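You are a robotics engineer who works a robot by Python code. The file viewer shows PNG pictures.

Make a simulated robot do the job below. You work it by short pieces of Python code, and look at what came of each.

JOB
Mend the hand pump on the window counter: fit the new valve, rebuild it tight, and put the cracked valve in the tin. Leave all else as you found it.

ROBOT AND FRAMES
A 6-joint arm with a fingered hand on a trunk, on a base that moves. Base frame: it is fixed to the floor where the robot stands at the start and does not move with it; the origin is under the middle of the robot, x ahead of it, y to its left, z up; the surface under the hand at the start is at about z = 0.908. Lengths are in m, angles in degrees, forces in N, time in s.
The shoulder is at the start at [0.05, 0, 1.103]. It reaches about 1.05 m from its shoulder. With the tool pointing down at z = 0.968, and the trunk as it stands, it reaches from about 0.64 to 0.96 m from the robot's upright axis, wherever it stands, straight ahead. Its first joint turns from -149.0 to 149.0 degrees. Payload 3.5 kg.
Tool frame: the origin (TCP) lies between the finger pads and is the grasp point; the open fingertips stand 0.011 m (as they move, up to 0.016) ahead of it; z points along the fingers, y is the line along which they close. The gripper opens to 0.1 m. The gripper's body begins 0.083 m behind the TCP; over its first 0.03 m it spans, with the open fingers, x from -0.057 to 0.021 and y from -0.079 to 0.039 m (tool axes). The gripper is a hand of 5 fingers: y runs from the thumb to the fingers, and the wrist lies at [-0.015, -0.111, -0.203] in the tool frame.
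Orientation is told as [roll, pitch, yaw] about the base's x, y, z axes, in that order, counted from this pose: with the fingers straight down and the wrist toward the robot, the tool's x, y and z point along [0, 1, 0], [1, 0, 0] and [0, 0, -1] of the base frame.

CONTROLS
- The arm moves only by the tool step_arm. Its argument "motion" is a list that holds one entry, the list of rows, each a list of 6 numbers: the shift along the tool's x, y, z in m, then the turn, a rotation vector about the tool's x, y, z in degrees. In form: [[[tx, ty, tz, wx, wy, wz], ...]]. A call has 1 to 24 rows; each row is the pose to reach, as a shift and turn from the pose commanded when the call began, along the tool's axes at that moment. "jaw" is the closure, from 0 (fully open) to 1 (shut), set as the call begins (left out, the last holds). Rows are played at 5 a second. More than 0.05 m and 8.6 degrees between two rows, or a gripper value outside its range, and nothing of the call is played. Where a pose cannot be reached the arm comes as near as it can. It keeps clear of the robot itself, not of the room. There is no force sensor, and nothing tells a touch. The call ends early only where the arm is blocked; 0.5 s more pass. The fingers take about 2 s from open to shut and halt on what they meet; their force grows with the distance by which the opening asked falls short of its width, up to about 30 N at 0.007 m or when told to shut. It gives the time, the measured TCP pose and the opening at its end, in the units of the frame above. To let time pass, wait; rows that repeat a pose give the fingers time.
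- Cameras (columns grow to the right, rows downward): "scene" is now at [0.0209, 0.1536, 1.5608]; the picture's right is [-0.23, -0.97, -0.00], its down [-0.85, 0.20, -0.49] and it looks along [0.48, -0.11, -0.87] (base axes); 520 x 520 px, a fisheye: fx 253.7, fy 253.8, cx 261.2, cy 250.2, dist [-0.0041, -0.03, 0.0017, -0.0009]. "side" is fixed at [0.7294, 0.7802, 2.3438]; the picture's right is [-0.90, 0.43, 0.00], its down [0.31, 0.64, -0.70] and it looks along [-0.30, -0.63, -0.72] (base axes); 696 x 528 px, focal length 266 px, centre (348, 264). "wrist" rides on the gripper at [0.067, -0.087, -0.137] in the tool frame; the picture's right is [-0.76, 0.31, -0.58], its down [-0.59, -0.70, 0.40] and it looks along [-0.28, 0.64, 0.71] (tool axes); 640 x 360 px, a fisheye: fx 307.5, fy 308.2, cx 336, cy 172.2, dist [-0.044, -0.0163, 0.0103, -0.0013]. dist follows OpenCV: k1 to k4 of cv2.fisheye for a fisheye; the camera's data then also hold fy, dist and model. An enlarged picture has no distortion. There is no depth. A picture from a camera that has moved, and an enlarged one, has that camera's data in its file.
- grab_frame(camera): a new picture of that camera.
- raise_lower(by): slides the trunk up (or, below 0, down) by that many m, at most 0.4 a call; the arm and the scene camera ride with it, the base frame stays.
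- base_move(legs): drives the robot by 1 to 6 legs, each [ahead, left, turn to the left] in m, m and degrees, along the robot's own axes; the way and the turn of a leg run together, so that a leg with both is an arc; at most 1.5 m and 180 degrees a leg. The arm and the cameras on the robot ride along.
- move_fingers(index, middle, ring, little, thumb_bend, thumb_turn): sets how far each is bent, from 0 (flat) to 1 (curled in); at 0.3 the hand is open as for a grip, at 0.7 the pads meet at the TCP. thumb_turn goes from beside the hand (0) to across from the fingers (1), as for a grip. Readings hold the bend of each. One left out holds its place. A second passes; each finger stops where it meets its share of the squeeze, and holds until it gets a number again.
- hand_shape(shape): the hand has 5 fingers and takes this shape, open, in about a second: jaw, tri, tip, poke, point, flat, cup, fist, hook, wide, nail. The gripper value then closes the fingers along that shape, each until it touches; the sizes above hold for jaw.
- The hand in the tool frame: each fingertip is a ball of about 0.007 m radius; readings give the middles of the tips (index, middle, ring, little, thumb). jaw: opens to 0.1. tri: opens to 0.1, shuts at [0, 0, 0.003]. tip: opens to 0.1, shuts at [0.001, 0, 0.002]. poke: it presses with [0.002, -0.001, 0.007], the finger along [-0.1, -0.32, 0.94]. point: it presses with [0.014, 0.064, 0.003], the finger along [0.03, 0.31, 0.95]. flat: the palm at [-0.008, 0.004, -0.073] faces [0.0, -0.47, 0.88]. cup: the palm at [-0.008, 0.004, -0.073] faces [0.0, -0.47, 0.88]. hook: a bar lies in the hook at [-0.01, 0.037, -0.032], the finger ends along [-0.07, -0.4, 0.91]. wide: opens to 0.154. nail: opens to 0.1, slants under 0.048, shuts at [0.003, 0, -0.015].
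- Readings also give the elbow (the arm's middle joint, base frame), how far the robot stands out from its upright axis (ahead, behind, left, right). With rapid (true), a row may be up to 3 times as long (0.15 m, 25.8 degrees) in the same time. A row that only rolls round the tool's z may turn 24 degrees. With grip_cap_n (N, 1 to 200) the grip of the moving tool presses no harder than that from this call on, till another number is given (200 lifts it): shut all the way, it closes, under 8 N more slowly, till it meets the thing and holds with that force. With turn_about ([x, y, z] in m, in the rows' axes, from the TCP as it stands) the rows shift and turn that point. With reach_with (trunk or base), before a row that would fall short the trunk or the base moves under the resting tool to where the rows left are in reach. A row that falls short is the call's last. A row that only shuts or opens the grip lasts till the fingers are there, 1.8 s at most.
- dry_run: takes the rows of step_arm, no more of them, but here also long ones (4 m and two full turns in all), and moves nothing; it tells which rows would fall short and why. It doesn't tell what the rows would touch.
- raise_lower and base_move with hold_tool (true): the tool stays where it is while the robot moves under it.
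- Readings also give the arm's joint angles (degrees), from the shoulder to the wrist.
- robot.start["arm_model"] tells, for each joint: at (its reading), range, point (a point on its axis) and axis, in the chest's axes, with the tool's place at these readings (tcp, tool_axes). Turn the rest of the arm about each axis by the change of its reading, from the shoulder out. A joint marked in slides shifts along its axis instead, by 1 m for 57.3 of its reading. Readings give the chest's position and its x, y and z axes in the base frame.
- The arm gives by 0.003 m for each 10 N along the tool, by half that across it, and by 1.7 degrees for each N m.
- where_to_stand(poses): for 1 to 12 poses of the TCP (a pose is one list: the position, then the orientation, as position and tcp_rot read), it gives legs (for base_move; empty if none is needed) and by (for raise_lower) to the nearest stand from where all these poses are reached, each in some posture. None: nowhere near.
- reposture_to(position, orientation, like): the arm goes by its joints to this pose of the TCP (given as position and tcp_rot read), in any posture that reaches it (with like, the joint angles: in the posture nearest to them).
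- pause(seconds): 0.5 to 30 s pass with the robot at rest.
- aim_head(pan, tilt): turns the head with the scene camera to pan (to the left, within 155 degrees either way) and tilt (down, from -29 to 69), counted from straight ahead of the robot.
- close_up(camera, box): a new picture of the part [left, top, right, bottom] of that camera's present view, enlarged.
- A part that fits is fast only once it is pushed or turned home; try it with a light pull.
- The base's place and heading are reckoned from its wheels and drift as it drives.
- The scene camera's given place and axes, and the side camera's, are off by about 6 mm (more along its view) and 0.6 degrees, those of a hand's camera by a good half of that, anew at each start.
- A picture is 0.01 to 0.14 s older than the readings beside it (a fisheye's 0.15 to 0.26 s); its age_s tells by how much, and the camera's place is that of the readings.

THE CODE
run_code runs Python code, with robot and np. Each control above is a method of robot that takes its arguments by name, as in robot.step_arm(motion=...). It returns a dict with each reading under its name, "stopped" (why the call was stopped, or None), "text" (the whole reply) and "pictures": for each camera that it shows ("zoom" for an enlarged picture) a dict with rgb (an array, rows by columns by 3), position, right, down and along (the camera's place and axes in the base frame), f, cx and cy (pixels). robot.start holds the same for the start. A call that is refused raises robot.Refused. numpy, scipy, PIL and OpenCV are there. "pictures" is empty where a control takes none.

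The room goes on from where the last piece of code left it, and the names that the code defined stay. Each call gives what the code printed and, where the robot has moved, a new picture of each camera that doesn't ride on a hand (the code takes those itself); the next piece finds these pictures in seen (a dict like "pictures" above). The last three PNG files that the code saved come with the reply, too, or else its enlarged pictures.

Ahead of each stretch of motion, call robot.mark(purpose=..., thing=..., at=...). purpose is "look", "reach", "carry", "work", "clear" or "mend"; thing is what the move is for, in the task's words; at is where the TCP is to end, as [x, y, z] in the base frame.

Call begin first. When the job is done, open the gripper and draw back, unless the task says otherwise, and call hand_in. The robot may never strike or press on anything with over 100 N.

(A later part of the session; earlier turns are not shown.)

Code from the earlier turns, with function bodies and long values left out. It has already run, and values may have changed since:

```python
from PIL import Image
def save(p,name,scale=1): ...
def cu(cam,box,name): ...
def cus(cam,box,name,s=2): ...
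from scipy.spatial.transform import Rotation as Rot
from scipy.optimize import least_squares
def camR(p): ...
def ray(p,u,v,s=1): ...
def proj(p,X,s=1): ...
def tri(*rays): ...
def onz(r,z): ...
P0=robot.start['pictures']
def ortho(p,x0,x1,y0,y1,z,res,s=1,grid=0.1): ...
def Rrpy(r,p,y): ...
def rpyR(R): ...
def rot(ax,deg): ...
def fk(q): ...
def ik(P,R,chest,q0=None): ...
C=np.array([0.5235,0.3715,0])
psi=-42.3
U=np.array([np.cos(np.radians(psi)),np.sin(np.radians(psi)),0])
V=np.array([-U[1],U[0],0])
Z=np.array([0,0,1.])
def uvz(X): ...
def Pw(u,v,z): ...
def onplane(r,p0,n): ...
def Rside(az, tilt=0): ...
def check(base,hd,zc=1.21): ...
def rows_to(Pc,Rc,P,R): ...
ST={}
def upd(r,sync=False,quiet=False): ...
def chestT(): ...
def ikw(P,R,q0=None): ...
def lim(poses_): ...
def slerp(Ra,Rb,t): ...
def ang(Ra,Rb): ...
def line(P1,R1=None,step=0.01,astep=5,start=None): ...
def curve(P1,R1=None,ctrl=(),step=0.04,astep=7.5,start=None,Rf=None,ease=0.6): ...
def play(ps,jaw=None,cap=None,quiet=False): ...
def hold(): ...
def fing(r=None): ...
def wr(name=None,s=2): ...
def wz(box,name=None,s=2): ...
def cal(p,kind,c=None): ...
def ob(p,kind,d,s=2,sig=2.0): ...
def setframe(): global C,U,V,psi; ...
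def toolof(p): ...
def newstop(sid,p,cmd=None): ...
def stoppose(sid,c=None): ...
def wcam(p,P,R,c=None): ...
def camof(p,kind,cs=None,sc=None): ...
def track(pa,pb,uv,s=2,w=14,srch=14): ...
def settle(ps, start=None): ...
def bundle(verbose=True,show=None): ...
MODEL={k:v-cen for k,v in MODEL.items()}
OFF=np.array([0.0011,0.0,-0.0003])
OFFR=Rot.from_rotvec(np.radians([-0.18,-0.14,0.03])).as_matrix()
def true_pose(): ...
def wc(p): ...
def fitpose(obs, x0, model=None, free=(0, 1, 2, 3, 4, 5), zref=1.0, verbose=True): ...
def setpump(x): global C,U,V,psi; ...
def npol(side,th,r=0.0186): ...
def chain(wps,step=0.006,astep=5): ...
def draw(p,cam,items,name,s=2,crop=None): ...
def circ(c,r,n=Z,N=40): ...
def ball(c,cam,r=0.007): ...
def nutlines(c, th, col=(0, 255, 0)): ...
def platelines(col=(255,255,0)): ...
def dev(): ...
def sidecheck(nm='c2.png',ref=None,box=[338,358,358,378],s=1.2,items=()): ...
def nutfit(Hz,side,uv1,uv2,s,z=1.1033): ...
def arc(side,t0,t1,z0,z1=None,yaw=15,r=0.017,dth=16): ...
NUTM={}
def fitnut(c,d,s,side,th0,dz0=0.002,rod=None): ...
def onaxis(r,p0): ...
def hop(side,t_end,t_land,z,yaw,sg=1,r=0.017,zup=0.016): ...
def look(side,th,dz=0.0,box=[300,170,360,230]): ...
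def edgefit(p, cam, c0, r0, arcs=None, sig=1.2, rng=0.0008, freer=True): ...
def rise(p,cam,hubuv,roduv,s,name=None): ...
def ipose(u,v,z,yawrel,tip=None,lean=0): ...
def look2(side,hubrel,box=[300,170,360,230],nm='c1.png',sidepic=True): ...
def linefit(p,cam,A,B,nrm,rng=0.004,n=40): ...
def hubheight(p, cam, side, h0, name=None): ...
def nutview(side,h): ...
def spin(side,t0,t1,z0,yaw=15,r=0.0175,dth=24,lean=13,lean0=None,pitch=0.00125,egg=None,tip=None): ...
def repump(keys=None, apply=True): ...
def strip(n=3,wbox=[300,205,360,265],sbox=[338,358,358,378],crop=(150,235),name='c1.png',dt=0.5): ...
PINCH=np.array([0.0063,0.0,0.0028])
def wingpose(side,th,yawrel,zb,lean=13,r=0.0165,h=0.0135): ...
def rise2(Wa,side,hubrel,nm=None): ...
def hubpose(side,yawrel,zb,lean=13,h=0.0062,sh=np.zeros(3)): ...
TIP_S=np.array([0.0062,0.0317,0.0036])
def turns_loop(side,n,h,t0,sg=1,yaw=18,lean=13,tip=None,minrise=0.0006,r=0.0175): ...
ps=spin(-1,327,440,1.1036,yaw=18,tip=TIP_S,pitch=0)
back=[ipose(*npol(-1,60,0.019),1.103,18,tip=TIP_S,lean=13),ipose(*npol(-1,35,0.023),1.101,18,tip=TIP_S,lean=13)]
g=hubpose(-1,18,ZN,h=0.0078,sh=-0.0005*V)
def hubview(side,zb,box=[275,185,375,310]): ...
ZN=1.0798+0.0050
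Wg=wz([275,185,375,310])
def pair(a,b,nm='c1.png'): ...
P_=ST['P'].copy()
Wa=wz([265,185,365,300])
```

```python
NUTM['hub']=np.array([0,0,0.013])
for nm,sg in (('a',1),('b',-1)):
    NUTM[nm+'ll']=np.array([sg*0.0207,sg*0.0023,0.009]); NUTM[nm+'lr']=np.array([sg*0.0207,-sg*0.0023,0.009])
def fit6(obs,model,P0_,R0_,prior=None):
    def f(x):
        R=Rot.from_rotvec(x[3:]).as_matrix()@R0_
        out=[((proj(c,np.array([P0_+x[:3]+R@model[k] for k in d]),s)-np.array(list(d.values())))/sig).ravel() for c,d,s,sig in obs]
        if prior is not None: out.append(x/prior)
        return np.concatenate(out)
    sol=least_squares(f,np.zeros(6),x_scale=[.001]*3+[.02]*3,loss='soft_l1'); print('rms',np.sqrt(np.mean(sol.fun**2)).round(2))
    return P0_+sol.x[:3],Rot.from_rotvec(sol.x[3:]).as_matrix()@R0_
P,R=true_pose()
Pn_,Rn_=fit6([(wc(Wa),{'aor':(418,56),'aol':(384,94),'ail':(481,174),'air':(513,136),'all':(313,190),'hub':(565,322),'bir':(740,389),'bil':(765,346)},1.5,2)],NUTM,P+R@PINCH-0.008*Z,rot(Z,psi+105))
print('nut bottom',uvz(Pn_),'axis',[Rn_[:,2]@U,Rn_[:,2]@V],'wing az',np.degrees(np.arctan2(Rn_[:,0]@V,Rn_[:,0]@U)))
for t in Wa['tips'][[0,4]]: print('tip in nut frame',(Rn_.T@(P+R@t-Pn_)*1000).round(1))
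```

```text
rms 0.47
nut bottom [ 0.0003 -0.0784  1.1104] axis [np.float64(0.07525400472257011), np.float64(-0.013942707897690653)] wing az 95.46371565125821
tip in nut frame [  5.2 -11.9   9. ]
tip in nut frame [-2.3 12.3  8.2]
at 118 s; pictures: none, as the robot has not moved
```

```python
NH=R.T@(Pn_-P)   # nut bottom in tool axes
def cmd_for(X,R,t): return (np.array(X,float)-OFFR@R@t-OFF,R)
PARK1=np.array([0.64,0.13,0.9065])
g=cmd_for(PARK1+0.004*Z,ST['R'],NH)
robot.mark(purpose='carry',thing='near wing nut',at=g[0].tolist())
ps=curve(*g,ctrl=[np.array([0.56,0.20,1.10]),g[0]+0.08*Z],step=0.04,ease=1.0)
print(len(ps))
play(ps+[ps[-1]]); fing()
Wa=wz([265,185,365,300]); Wa['T']=true_pose(); draw(Wa,wc(Wa),[],'c1.png',1.5)
uv=proj(P0['side'],PARK1)[0]; Hs=cus('side',[int(uv[0]-25),int(uv[1]-25),int(uv[0]+25),int(uv[1]+25)],'c2.png',1.5)
```

```text
13
t 121.1 stop None pos [0.6383 0.1242 0.9201] rpy [12.8, 0.1, -13.1] gap 0.0087 err mm [ 0.5 -0.5  0.4] deg [-0.17  0.14  0.13] q [ -4.6  79.    0.    1.2 -28.8 -49.8  69.9] chest z 1.2102
gap 0.0087 bend [0.65, 0.91, 0.94, 0.96, 0.65, 1.0] tips [[7.2, 13.2, 2.3], [-9.3, -13.0, -31.8], [-24.3, -17.8, -41.4], [-32.8, -15.0, -49.0], [4.7, -10.1, 0.5]]
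at 121 s; pictures: scene, side, c1.png, c2.png
```

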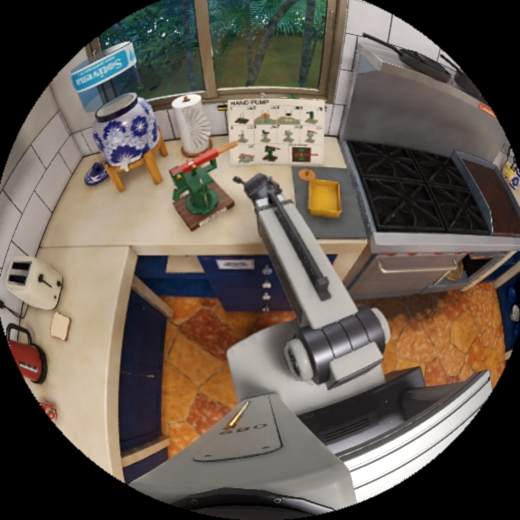

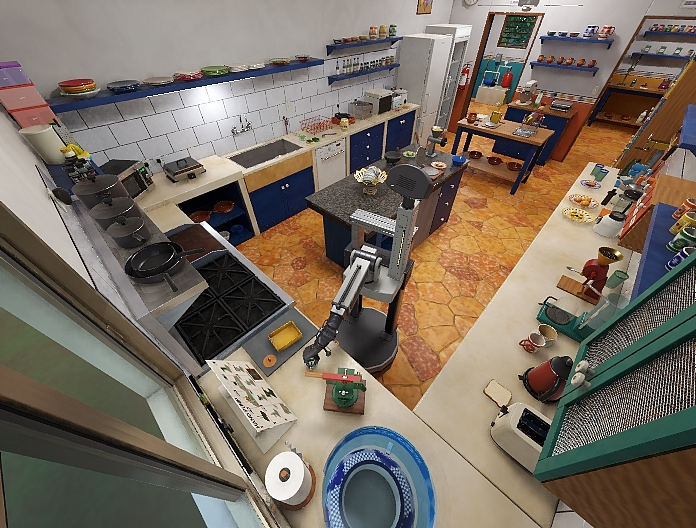

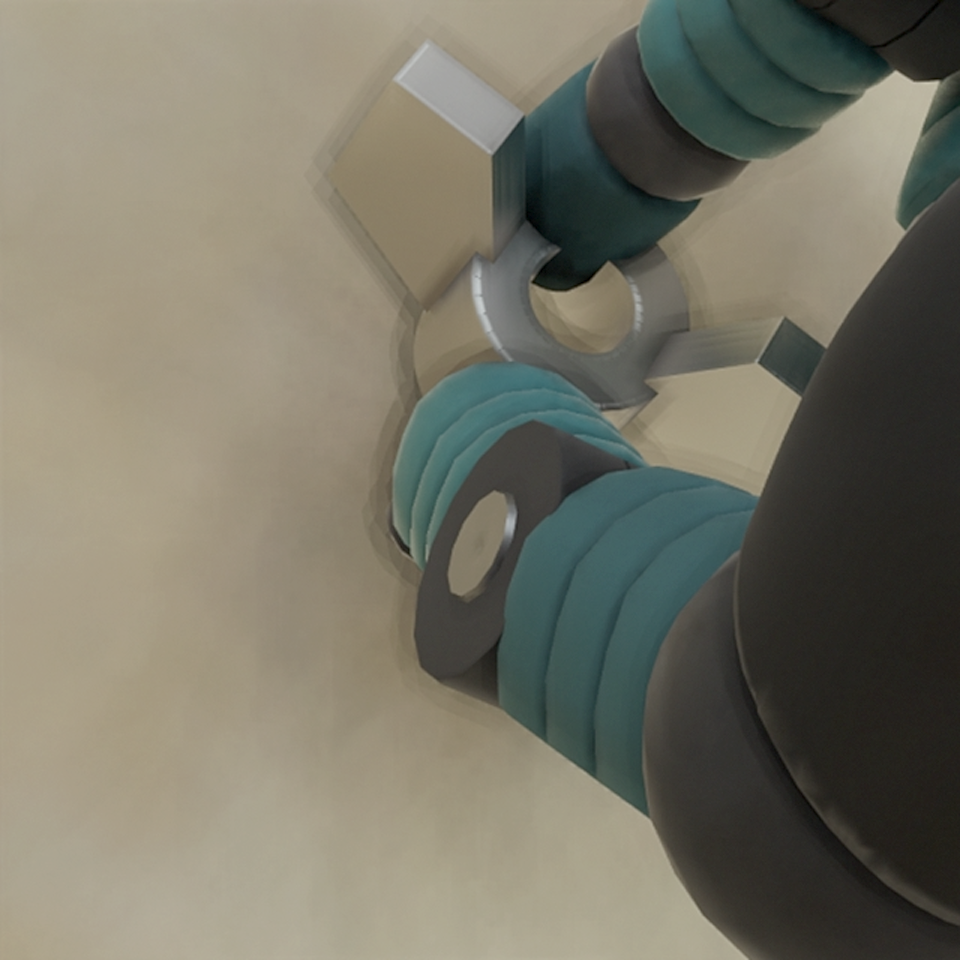

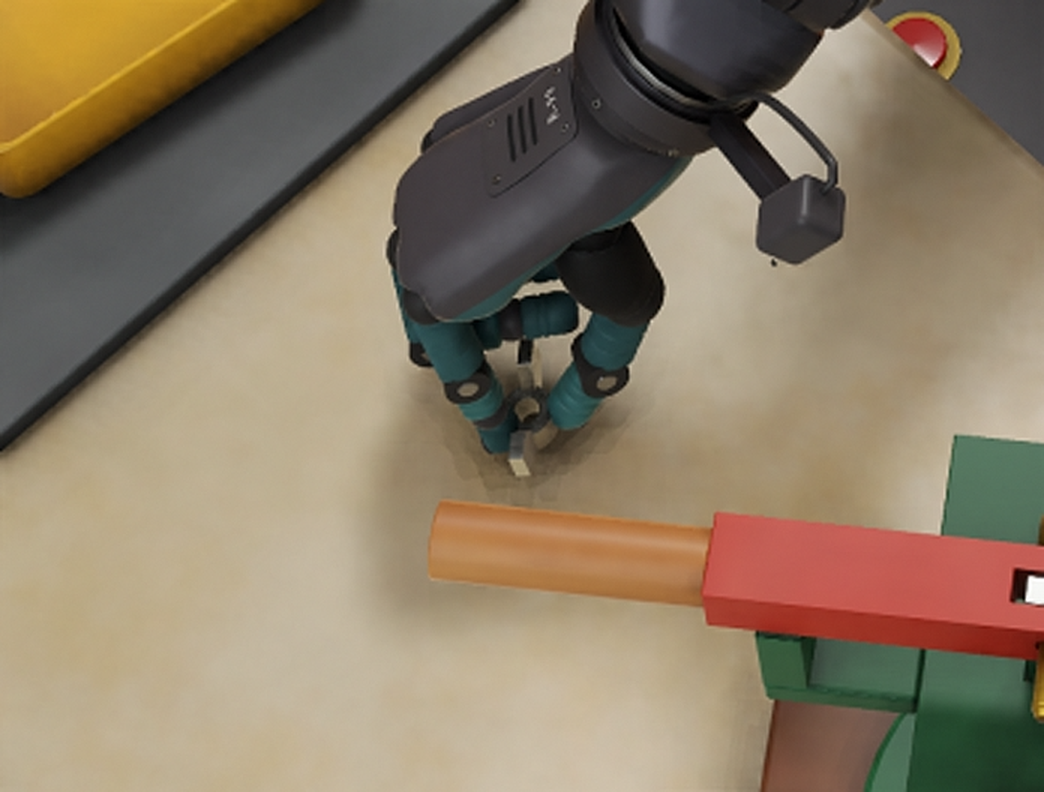

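```python
play(line(ST['P']-0.0035*Z,step=0.002)); dev()
robot.mark(purpose='clear',thing='near wing nut',at=ST['P'].tolist())
r=upd(robot.move_fingers(index=0.58,thumb_bend=0.58)); fing(); dev()
Wa=wz([265,185,365,300]); Wa['T']=true_pose(); draw(Wa,wc(Wa),[],'c1.png',1.5)
Hs=cus('side',[int(uv[0]-25),int(uv[1]-25),int(uv[0]+25),int(uv[1]+25)],'c2.png',1.5)
```

```text
t 121.8 stop None pos [0.6388 0.1232 0.916 ] rpy [12.8, 0.0, -13.3] gap 0.0087 err mm [ 1.  -1.5 -0.2] deg [-0.19  0.05 -0.07] q [ -4.6  78.6   0.    1.2 -29.  -49.5  70.2] chest z 1.2102
dev reading [ 0.7 -1.3  0.1] dev cam [ 0.8 -0.9  0.1]
t 123.0 stop None pos [0.6388 0.1232 0.9164] rpy [12.8, 0.0, -13.3] gap 0.0337 err mm [ 1.  -1.5  0.2] deg [-0.19  0.05 -0.07] q [ -4.6  78.6   0.    1.2 -29.  -49.5  70.2] chest z 1.2102
gap 0.0337 bend [0.56, 0.91, 0.94, 0.96, 0.57, 0.97] tips [[5.5, 23.8, 4.0], [-9.3, -13.0, -31.8], [-24.3, -17.8, -41.4], [-32.8, -15.0, -49.0], [6.6, -25.2, 2.2]]
dev reading [ 0.7 -1.3  0.5] dev cam [ 0.7 -0.9  0.4]
at 123 s; pictures: scene, side, c1.png, c2.png
```

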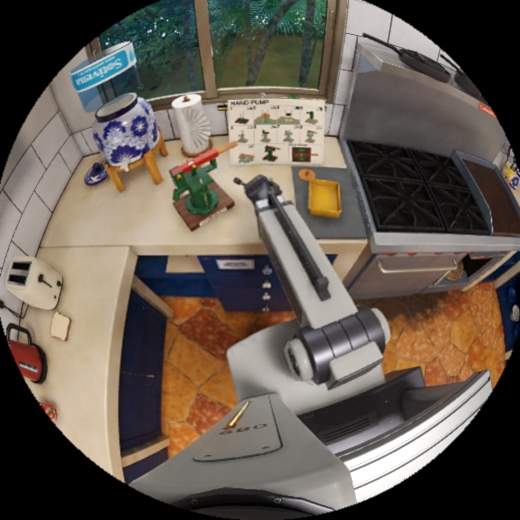

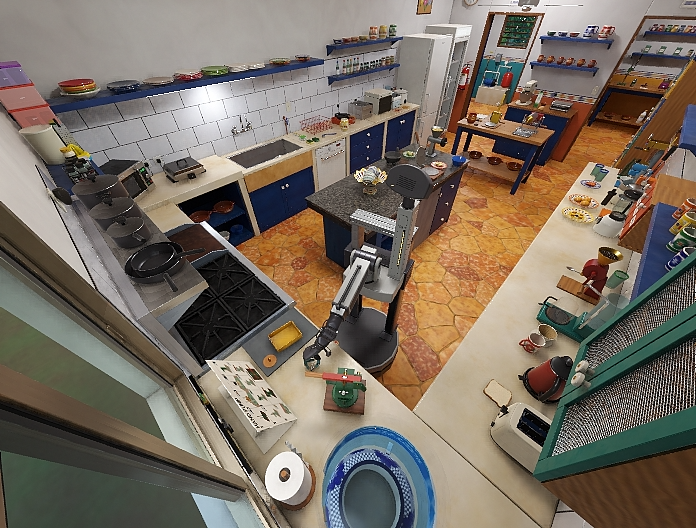

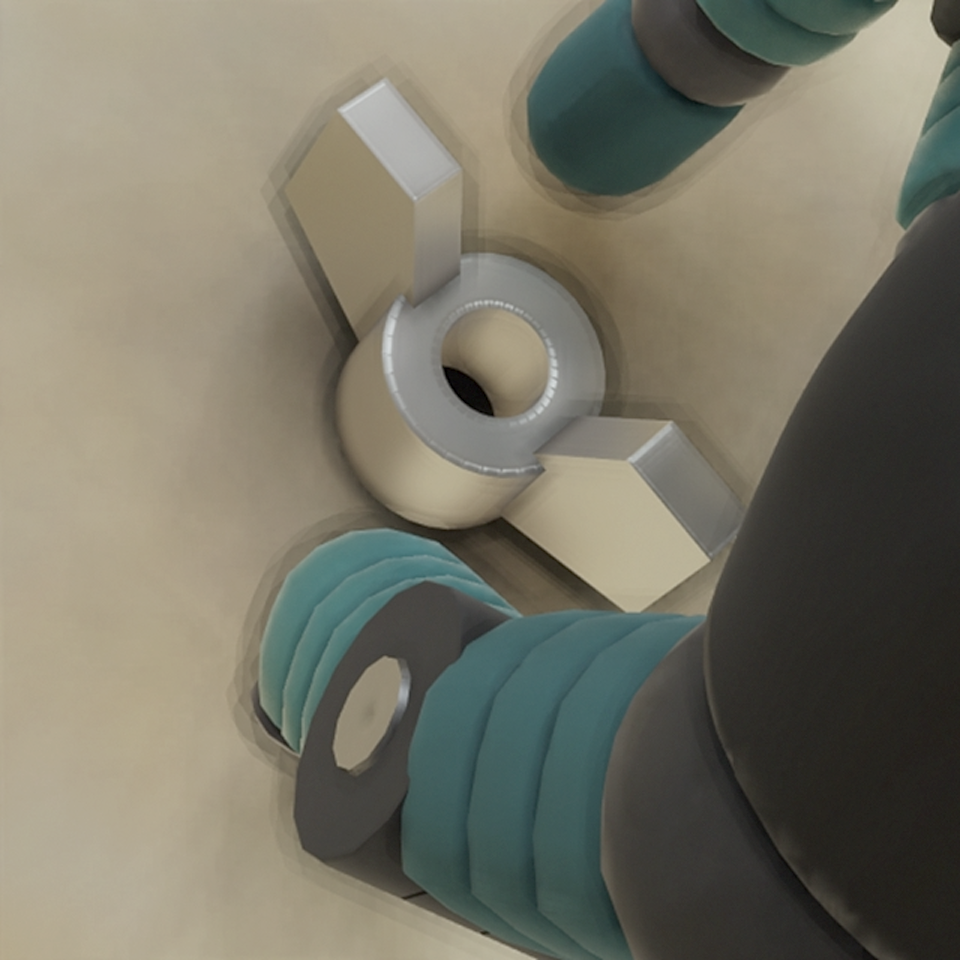

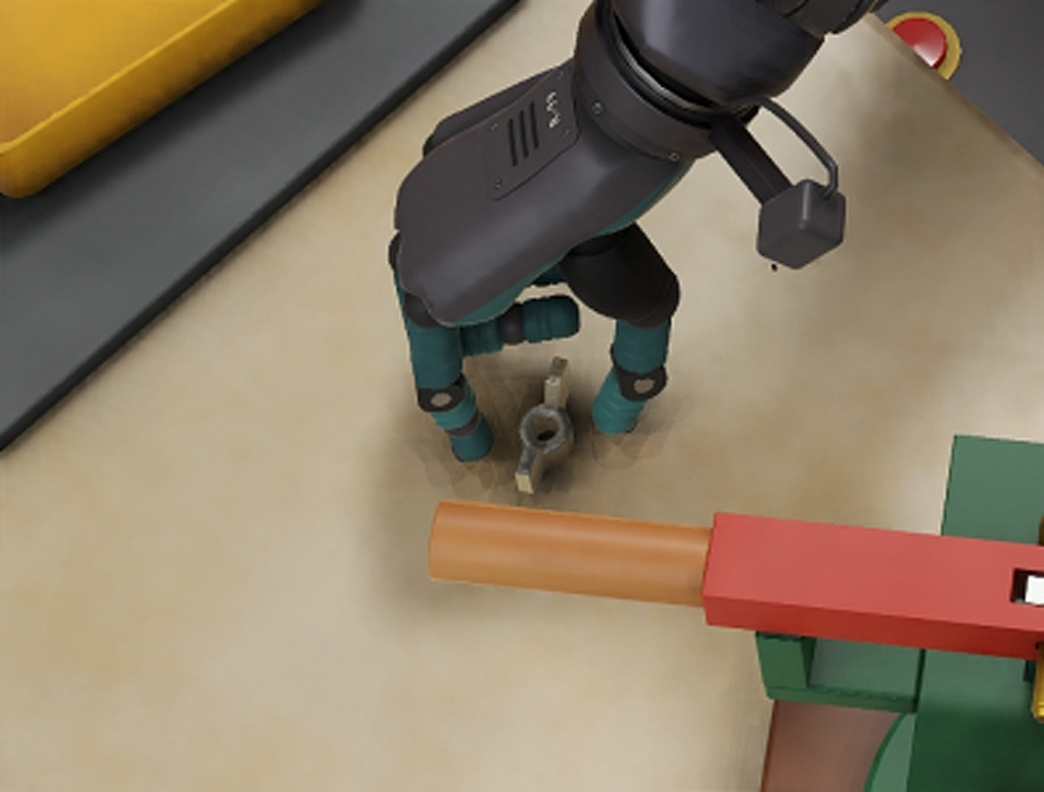

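```python
P,R=true_pose()
N1P,N1R=fit6([(wc(Wa),{'aor':(386,79),'aol':(338,110),'ail':(415,200),'air':(462,170),'all':(286,193),'hub':(495,364),'bir':(631,463),'bil':(671,421),'bor':(709,559)},1.5,2),(cal(Hs,'side'),{'hub':(544,426)},1.5,2)],NUTM,PARK1,rot(Z,psi+90))
print(N1P,N1R[:,2],np.degrees(np.arctan2(N1R[1,0],N1R[0,0])))
YF=178
gF=ipose(-0.014,0.066,1.125,YF,tip=TIP_S)
robot.mark(purpose='reach',thing='far wing nut',at=ipose(-0.016,0.064,1.098,YF,tip=TIP_S)[0].tolist())
Ra=ST['R'].copy()
def Rf(t):
    s=np.clip((t-0.08)/0.8,0,1); s=s*s*(3-2*s)*0.5+0.5*s
    return Rrpy(0,0,psi+18+(YF-18)*s)@rot([0,1,0],13*(1-min(1,s*2)))
ps=curve(gF[0],gF[1],ctrl=[ST['P']+0.12*Z,np.array([0.63,0.13,1.25]),np.array([0.60,0.30,1.24]),gF[0]+0.07*Z],Rf=Rf,step=0.045,astep=8.3,ease=0.3)
print(len(ps),lim(ps))
for p_,r_ in ps[::2]: print((uvz(p_)*1000).round(0),round(rpyR(r_)[2]),end='; ')
```

```text
rms 0.71
[0.6389 0.1323 0.9016] [-0.0192  0.0119  0.9997] 51.22008118556569
36 ([], array([ -10.8,   79.8,    0. ,    0.5,  -28.6, -106.2,  -93.6]), array([ -1.1, 107.8,   0. ,  18.3,  38.1, -50.4,  69.6]))
[ 198. -132.  929.] -13; [ 198. -132.  957.] -13; [ 196. -130.  991.] -10; [ 192. -127. 1027.] -2; [ 186. -122. 1065.] 7; [ 178. -113. 1101.] 19; [ 165. -100. 1134.] 32; [ 150.  -83. 1162.] 48; [ 132.  -64. 1183.] 64; [ 113.  -42. 1197.] 80; [  93.  -20. 1204.] 96; [  74.    2. 1204.] 110; [  57.   22. 1199.] 123; [  43.   39. 1190.] 134; [  32.   52. 1178.] 142; [  24.   62. 1164.] 147; [  19.   68. 1150.] 147; [  17.   70. 1136.] 147;
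at 123 s; pictures: none, as the robot has not moved
```

```python
def flow(P1,R1=None,ctrl=(),step=0.045,astep=8.2,start=None,Rf=None,ramp_in=(0.35,0.7),ramp_out=(0.6,0.3,0.08,0.01)):
    P0_,R0_=start if start is not None else (ST['P'],ST['R'])
    if R1 is None: R1=R0_
    cp=np.array([P0_,*ctrl,P1],float)
    def pose(t):
        c=cp.copy()
        while len(c)>1: c=c[:-1]*(1-t)+c[1:]*t
        return c[0],(Rf(t) if Rf else slerp(R0_,R1,t))
    ts=np.linspace(0,1,201); D=[pose(t) for t in ts]
    s=np.r_[0,np.cumsum([max(np.linalg.norm(a[0]-b[0])/step,ang(a[1],b[1])/astep,1e-6) for a,b in zip(D,D[1:])])]
    n=max(0,int(np.ceil(s[-1]-sum(ramp_in)-sum(ramp_out))))
    w=np.cumsum(list(ramp_in)+[1]*n+list(ramp_out)); w=w/w[-1]*s[-1]
    return [pose(t) for t in np.interp(w,s,ts)]
ps=flow(gF[0],gF[1],ctrl=[ST['P']+0.12*Z,np.array([0.63,0.13,1.25]),np.array([0.60,0.30,1.24]),gF[0]+0.07*Z],Rf=Rf)
print(len(ps))
play(ps)
r=upd(robot.move_fingers(index=0.5,thumb_bend=0.5,thumb_turn=0.955)); fing(); dev()
W6=wz([130,60,430,330],'c1.png'); W6['T']=true_pose(); c=wc(W6)
for k in ('rodf','rodn','pl_hf','pl_pf','pl_pn','pl_hn','lev_pf','slot_pf','wf_h','wf_p'): print(k,proj(c,Pw(*MODEL[k]),2).round(0))
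Hz=sidecheck(box=[330,375,360,405],s=1.3)
```

```text
26
t 126.2 stop None pos [0.6162 0.2337 1.1926] rpy [-0.1, 0.3, 73.3] gap 0.0339 err mm [ 2.5 -0.2  0.1] deg [-0.32 -0.01  0.05] q [ -2.  108.    0.    7.1  21.3 -77.9 -35.5] chest z 1.2102
t 127.7 stop None pos [0.6036 0.2973 1.2041] rpy [-0.2, 0.2, 107.2] gap 0.0339 err mm [ 15.9 -94.6  75.1] deg [ -0.04  -0.29 -39.57] q [ -4.3 106.7   0.   12.   33.8 -90.8 -62.9] chest z 1.2096
t 128.5 stop None pos [0.6038 0.2972 1.2041] rpy [-0.2, 0.1, 107.1] gap 0.0504 err mm [ 16.1 -94.7  75.1] deg [  0.04  -0.22 -39.67] q [ -4.2 106.7   0.   12.   33.9 -90.7 -62.8] chest z 1.2096
gap 0.0504 bend [0.5, 0.91, 0.94, 0.96, 0.5, 0.97] tips [[6.8, 31.7, 4.3], [-9.3, -13.0, -31.8], [-24.3, -17.8, -41.4], [-32.8, -15.0, -49.0], [5.7, -34.7, 4.3]]
dev reading [ 61.9 -73.2  75.4] dev cam [ 63.5 -71.1  74.6]
rodf [[779. 634.]]
rodn [[301. 325.]]
pl_hf [[718. 856.]]
pl_pf [[849. 561.]]
pl_pn [[355. 220.]]
pl_hn [[ 33. 481.]]
lev_pf [[837. 215.]]
slot_pf [[689. 365.]]
wf_h [[759. 694.]]
wf_p [[817. 568.]]
pump shift px (3.3/mm) [[0.1, 1.9], [0.7, 0.0], [0.2, 3.0], [6.7, -31.0]]
at 129 s; pictures: scene, side, c1.png, c2.png
```

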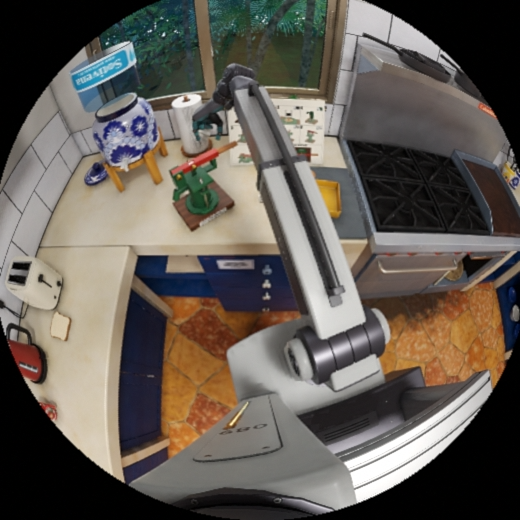

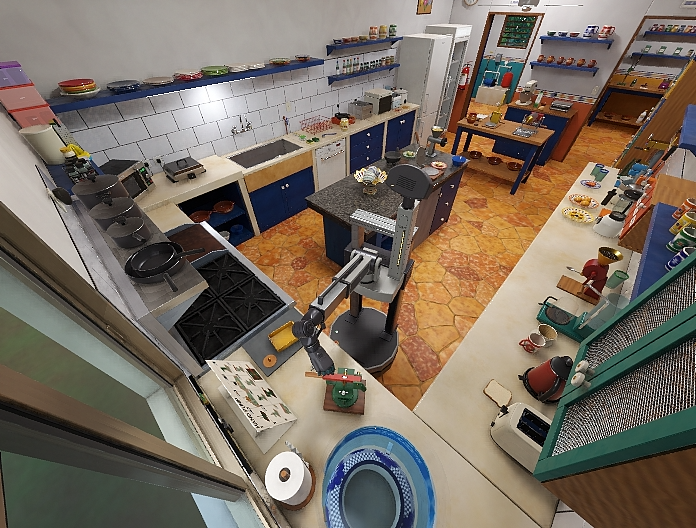

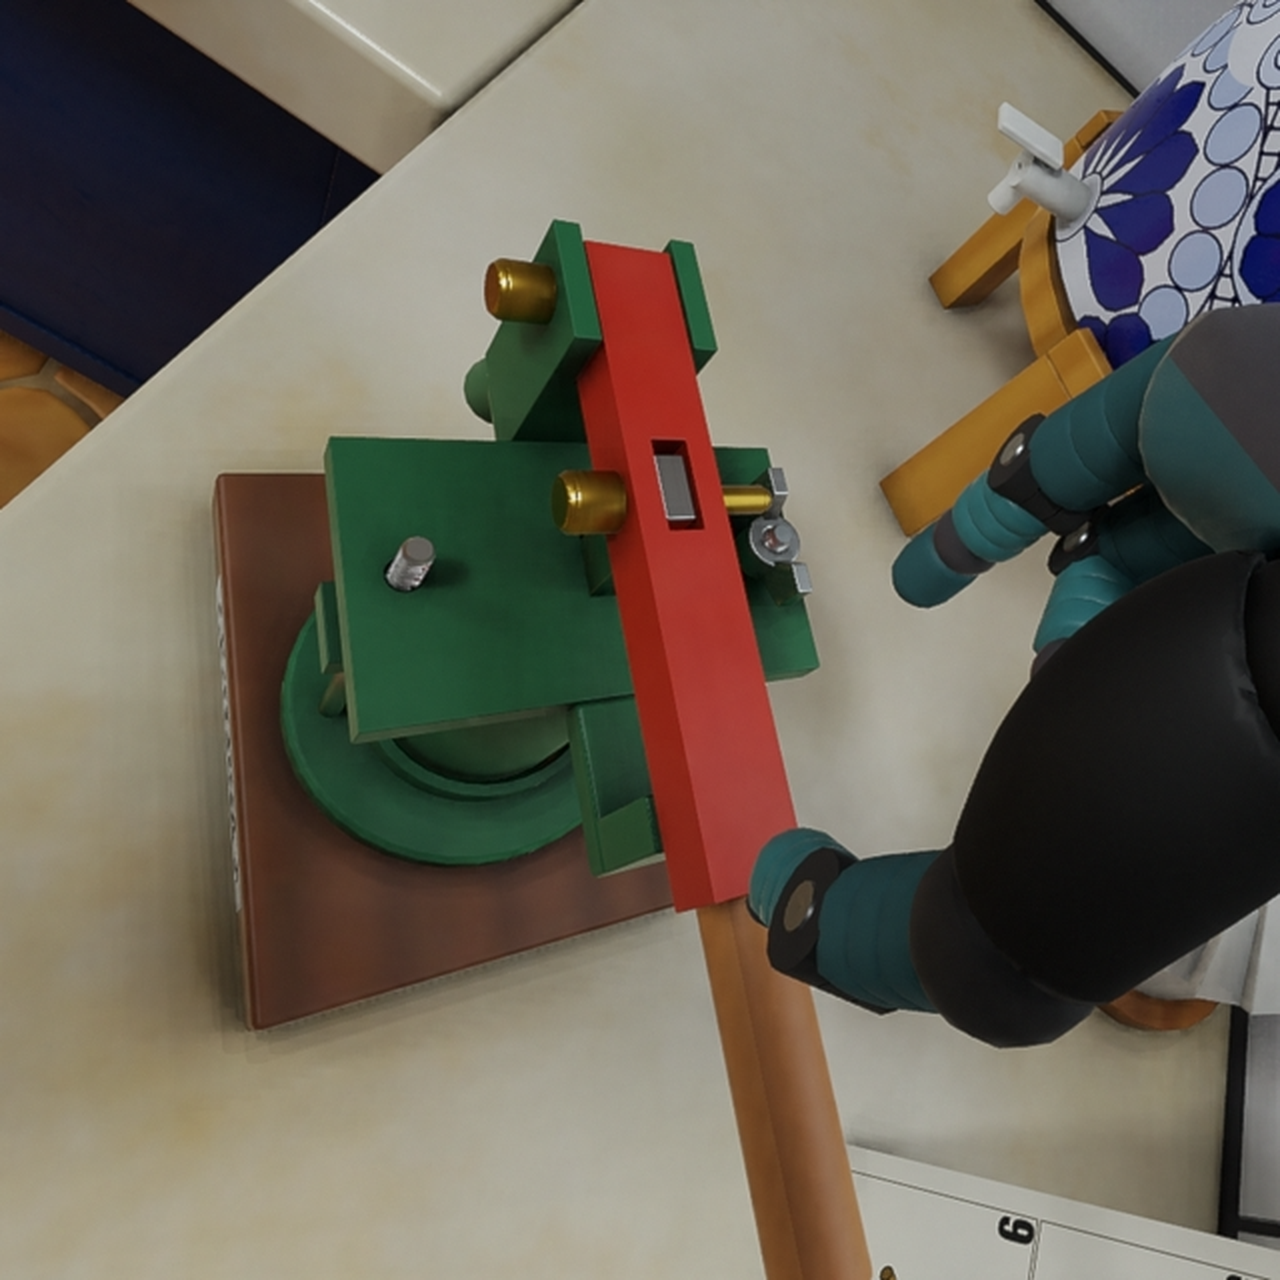

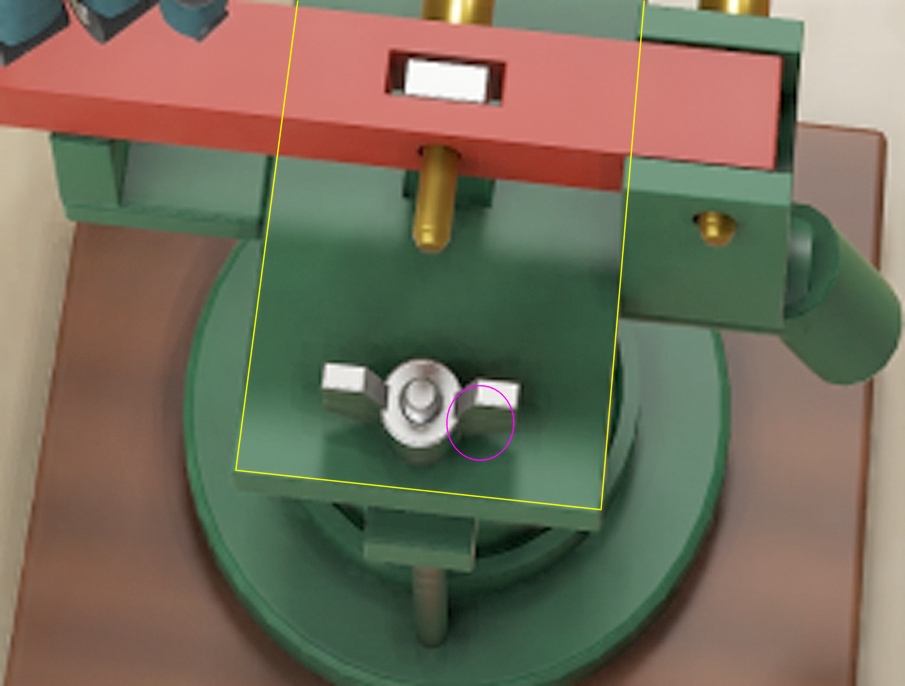

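```python
for i,(p_,r_) in enumerate(ps[14:21]): print(i+14,p_.round(4),rpyR(r_).round(1))
print(ST['r']['text'])
ST['P'],ST['R']=ST['Pm']-OFF,OFFR.T@ST['Rm']
rest=flow(gF[0],gF[1],ctrl=[np.array([0.59,0.37,1.2])])
print(robot.dry_run(motion=[[rows_to(ST['P'],ST['R'],P,R) for P,R in rest]])['text'])
```

```text
14 [0.6083 0.2636 1.2021] [ 0.   0.  89.4]
15 [0.6056 0.2791 1.2043] [ 0.   0.  97.5]
16 [0.6029 0.2949 1.2047] [  0.    0.  105.6]
17 [0.6002 0.3111 1.2032] [  0.    0.  113.7]
18 [0.5975 0.3276 1.1995] [  0.    0.  121.8]
19 [0.5949 0.3442 1.1934] [  0.    0.  129.9]
20 [0.5923 0.361  1.1838] [  0.   0. 138.]
clock: 128.5
position: [0.6038, 0.2972, 1.2041]
tcp_rot: [-0.2, 0.1, 107.1]
finger_gap: 0.0504
shape: fingers
bend: [0.5, 0.91, 0.94, 0.96, 0.5, 0.97]
fingertips: [[0.0068, 0.0317, 0.0043], [-0.0093, -0.013, -0.0318], [-0.0243, -0.0178, -0.0414], [-0.0328, -0.015, -0.049], [0.0057, -0.0347, 0.0043]]
joint angles: [-4.2, 106.7, 0.0, 12.0, 33.9, -90.7, -62.8]
elbow: [0.5738, 0.1349, 1.3796]
trunk travel left (down, up): [-0.705, 0.005]
robot x, y, heading: [0.0964, -0.2453, 34.6]
stands out: [0.793, 0.31, 0.319, 0.31]
chest position: [0.0956, -0.2477, 1.2096]
chest axes: [[0.822, 0.5696, 0.0004], [-0.5696, 0.822, -0.0008], [-0.0008, 0.0004, 1.0]]
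head pan, tilt: [-13.5, 60.6]
would fall short: row 1, 2, 3, 4, 5, 6, 7, 8, 9 (row 1: the arm would meet the robot's body; short by 0.01 m and 3.0 degrees; no clear posture reaches the last pose from here; it does with the base 0.318 m ahead and -0.318 to the left; it does with the tool turned by [13.0, -8.0, 0.0] degrees about the base axes; with reach_with the robot looks for a place from which the rows are in reach)
fingertips at the last pose, as now bent (base frame): [[0.558, 0.405, 1.124], [0.603, 0.394, 1.16], [0.615, 0.404, 1.169], [0.618, 0.413, 1.177], [0.613, 0.369, 1.125]]
at 129 s; pictures: scene, side
```

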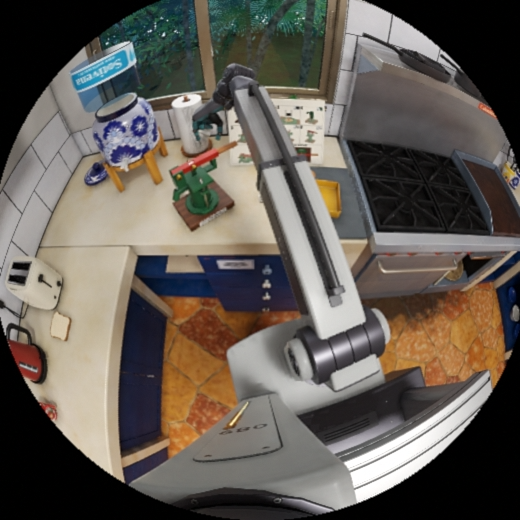

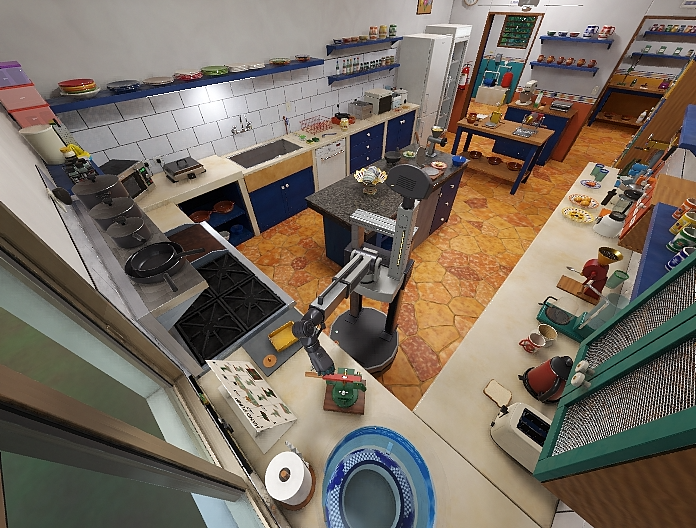

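```python
def dry(ps,show=True):
    out=[]
    P0_,R0_=ST['P'],ST['R']
    t=robot.dry_run(motion=[[rows_to(P0_,R0_,P,R) for P,R in ps]])['text'].split('\n')[0]
    if show: print(t[:330])
    return 'short' not in t
def play(ps,jaw=None,cap=None,quiet=False,tol=0.012):
    bad,lo,hi=lim(ps)
    if bad: raise Exception('limits %s %s %s'%(bad,lo,hi))
    nch=int(np.ceil(len(ps)/24)); sz=int(np.ceil(len(ps)/nch))
    for i in range(0,len(ps),sz):
        ch=ps[i:i+sz]; kw={}
        if jaw is not None and i==0: kw['jaw']=float(jaw)
        if cap is not None and i==0: kw['grip_cap_n']=cap
        r=robot.step_arm(motion=[[rows_to(ST['P'],ST['R'],P,R) for P,R in ch]],**kw)
        ST['P'],ST['R']=ch[-1][0].copy(),ch[-1][1].copy()
        upd(r,quiet=quiet and not r['stopped'])
        if r['stopped'] or 'short' in r['text'] or np.linalg.norm(ST['Pm']-ST['P'])>tol: print(r['text']); raise Exception('stopped')
    return r
for Y,L in ((175,-14),(175,-18),(170,-14),(170,-17)):
    a=ipose(-0.014,0.066,1.125,Y,tip=TIP_S,lean=L)
    mid=(np.array([0.595,0.35,1.195]),Rrpy(0,0,110)@rot([0,1,0],L))
    ps=[mid,a,ipose(0.017,0.047,1.120,Y,tip=TIP_S,lean=L),ipose(-0.018,0.051,1.120,Y,tip=TIP_S,lean=L),ipose(0,0.07,1.104,Y,tip=TIP_S,lean=L)]
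    print(Y,L,[ikw(*p)[5:].round(0).tolist() for p in ps]); dry(ps)
```

```text
175 -14 [[-79.0, -69.0], [-92.0, -100.0], [-93.0, -102.0], [-92.0, -100.0], [-91.0, -102.0]]
every row is in reach
175 -18 [[-76.0, -71.0], [-89.0, -102.0], [-90.0, -105.0], [-89.0, -102.0], [-88.0, -104.0]]
every row is in reach
170 -14 [[-79.0, -69.0], [-89.0, -96.0], [-90.0, -98.0], [-89.0, -96.0], [-88.0, -98.0]]
every row is in reach
170 -17 [[-76.0, -70.0], [-86.0, -98.0], [-88.0, -100.0], [-86.0, -98.0], [-86.0, -99.0]]
every row is in reach
at 129 s; pictures: scene, side
```

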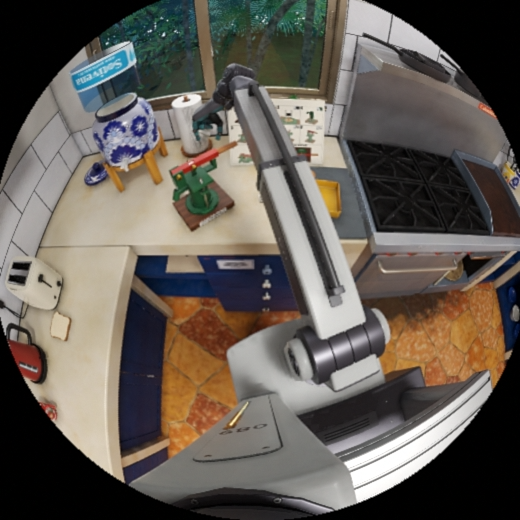

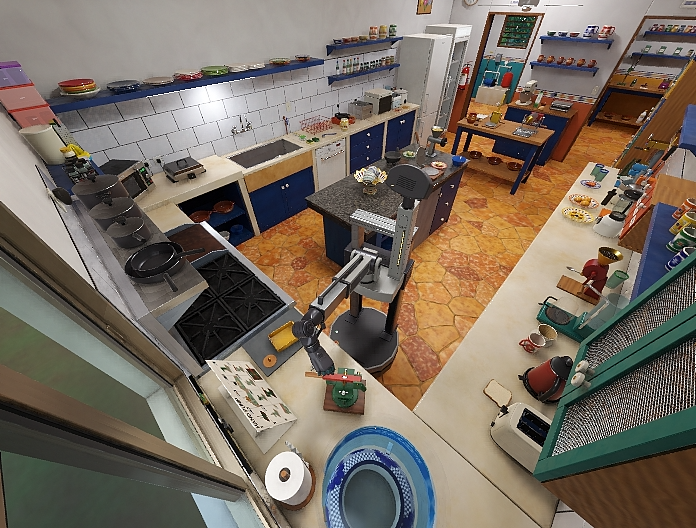

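```python
W6['T']=true_pose()
o6={'rodn':(418,550),'rodf':(779,536),'pl_hf':(819,665),'pl_pf':(767,447),'pl_pn':(330,436),'pl_hn':(358,732),'lev_pf':(667,253),'lev_pn':(585,242),'lev_hn':(715,900),'slot_pf':(686,440),'slot_hn':(668,529),'wf_h':(801,577),'wf_p':(779,481),'base_pn':(218,476),'base_hn':(257,1027),'forkn':(555,220)}
x6=fitpose([(wc(W6),o6,2,2)],[C[0],C[1],0,0,0,psi]); print(C,psi)
YF,LF=175,-14
def fp(u,v,z): return ipose(u,v,z,YF,tip=TIP_S,lean=LF)
a=fp(-0.015,0.066,1.12)
Ra=ST['R'].copy()
def Rf(t): return Rrpy(0,0,107+(psi+YF-107)*np.clip((t-0.1)/0.8,0,1))@rot([0,1,0],LF*min(1,t/0.3))
ps=flow(a[0],a[1],ctrl=[np.array([0.595,0.385,1.21]),a[0]+0.05*Z],Rf=Rf,step=0.03,astep=7)
robot.mark(purpose='reach',thing='far wing nut',at=fp(-0.015,0.064,1.098)[0].tolist())
if dry(ps):
    play(ps); dev(); fing()
    Wa,c=nutview(1,0.013); sh=rise2(Wa,1,-0.0054,'c1.png')
    Hz=sidecheck(box=[330,375,360,405],s=1.3)
```

```text
pose [  0.5363   0.338   -0.0002   0.0241   0.4568 -31.4326] rms 0.75 max 1.9
[0.5367 0.3403 0.    ] -31.23077566634516
every row is in reach
t 131.2 stop None pos [0.5864 0.3914 1.1242] rpy [-14.0, 0.2, 144.1] gap 0.0504 err mm [ 0.8  1.4 -1.2] deg [-0.12 -0.16  0.33] q [ -10.1   99.     0.    15.    38.6  -91.5 -100.1] chest z 1.2096
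dev reading [-1.   1.1 -0.9] dev cam [ 0.2  3.7 -0.5]
gap 0.0504 bend [0.5, 0.91, 0.94, 0.96, 0.49, 0.97] tips [[6.8, 31.7, 4.3], [-9.3, -13.0, -31.8], [-24.3, -17.8, -41.4], [-32.8, -15.0, -49.0], [5.7, -34.7, 4.3]]
rod seen off by [ 3.  -2.2  0. ] hub rel rod, off-axis (np.float64(-5.77), 0.56) radii 2.68 8.69
pump shift px (3.3/mm) [[0.2, 1.8], [0.7, 0.0], [-5.5, 17.3], [-21.6, 32.1]]
at 131 s; pictures: scene, side, c1.png, c2.png
```

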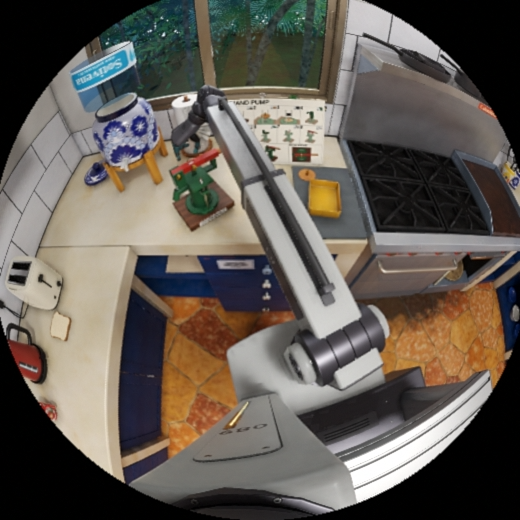

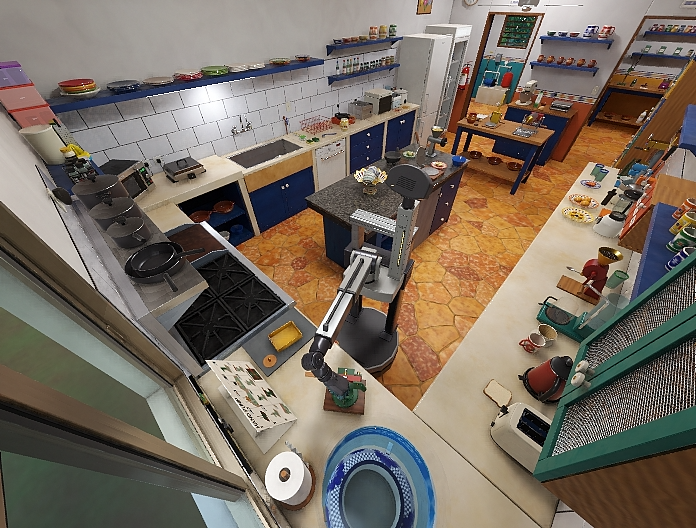

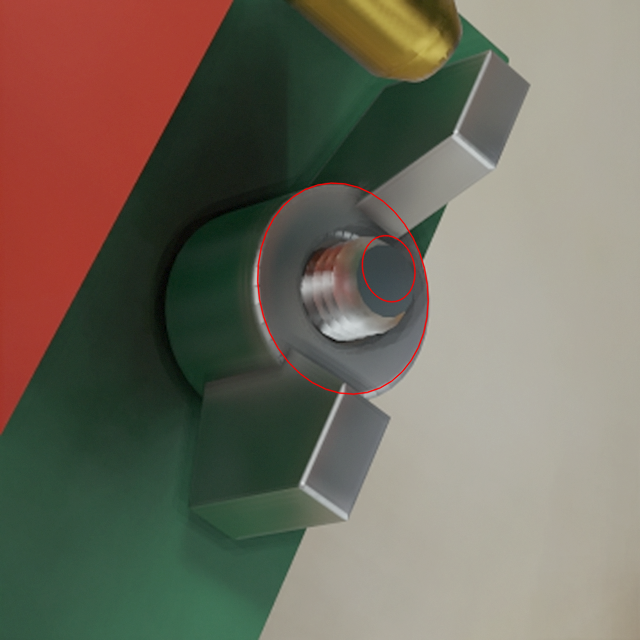

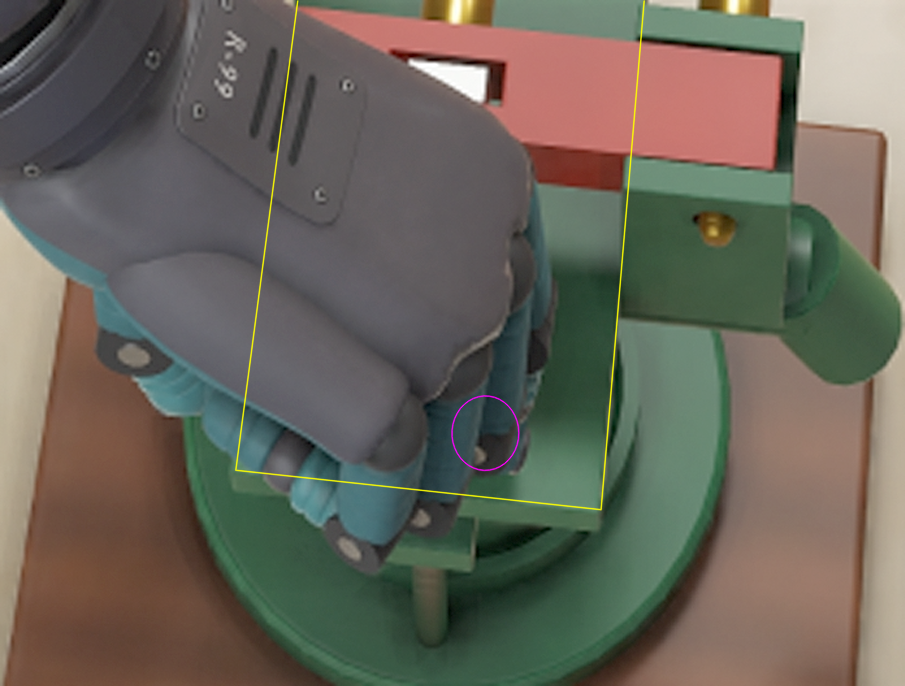

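```python
W7=wz([170,70,400,300],'c1.png'); W7['T']=true_pose(); c=wc(W7)
for k in ('rodf','rodn','pl_hf','pl_pf','pl_pn','pl_hn','lev_pf','slot_pf','wf_h','wf_p'): print(k,proj(c,Pw(*MODEL[k]),2).round(0))
P,R=true_pose(); print(proj(c,P+R@W7['tips'][0],2))
```

```text
rodf [[728. 702.]]
rodn [[ 17. 137.]]
pl_hf [[ 609. 1025.]]
pl_pf [[796. 575.]]
pl_pn [[ 66. -71.]]
pl_hn [[-498.  369.]]
lev_pf [[887.  66.]]
slot_pf [[696. 308.]]
wf_h [[709. 799.]]
wf_p [[787. 604.]]
[[931.2909 642.674 ]]
at 131 s; pictures: c1.png
```

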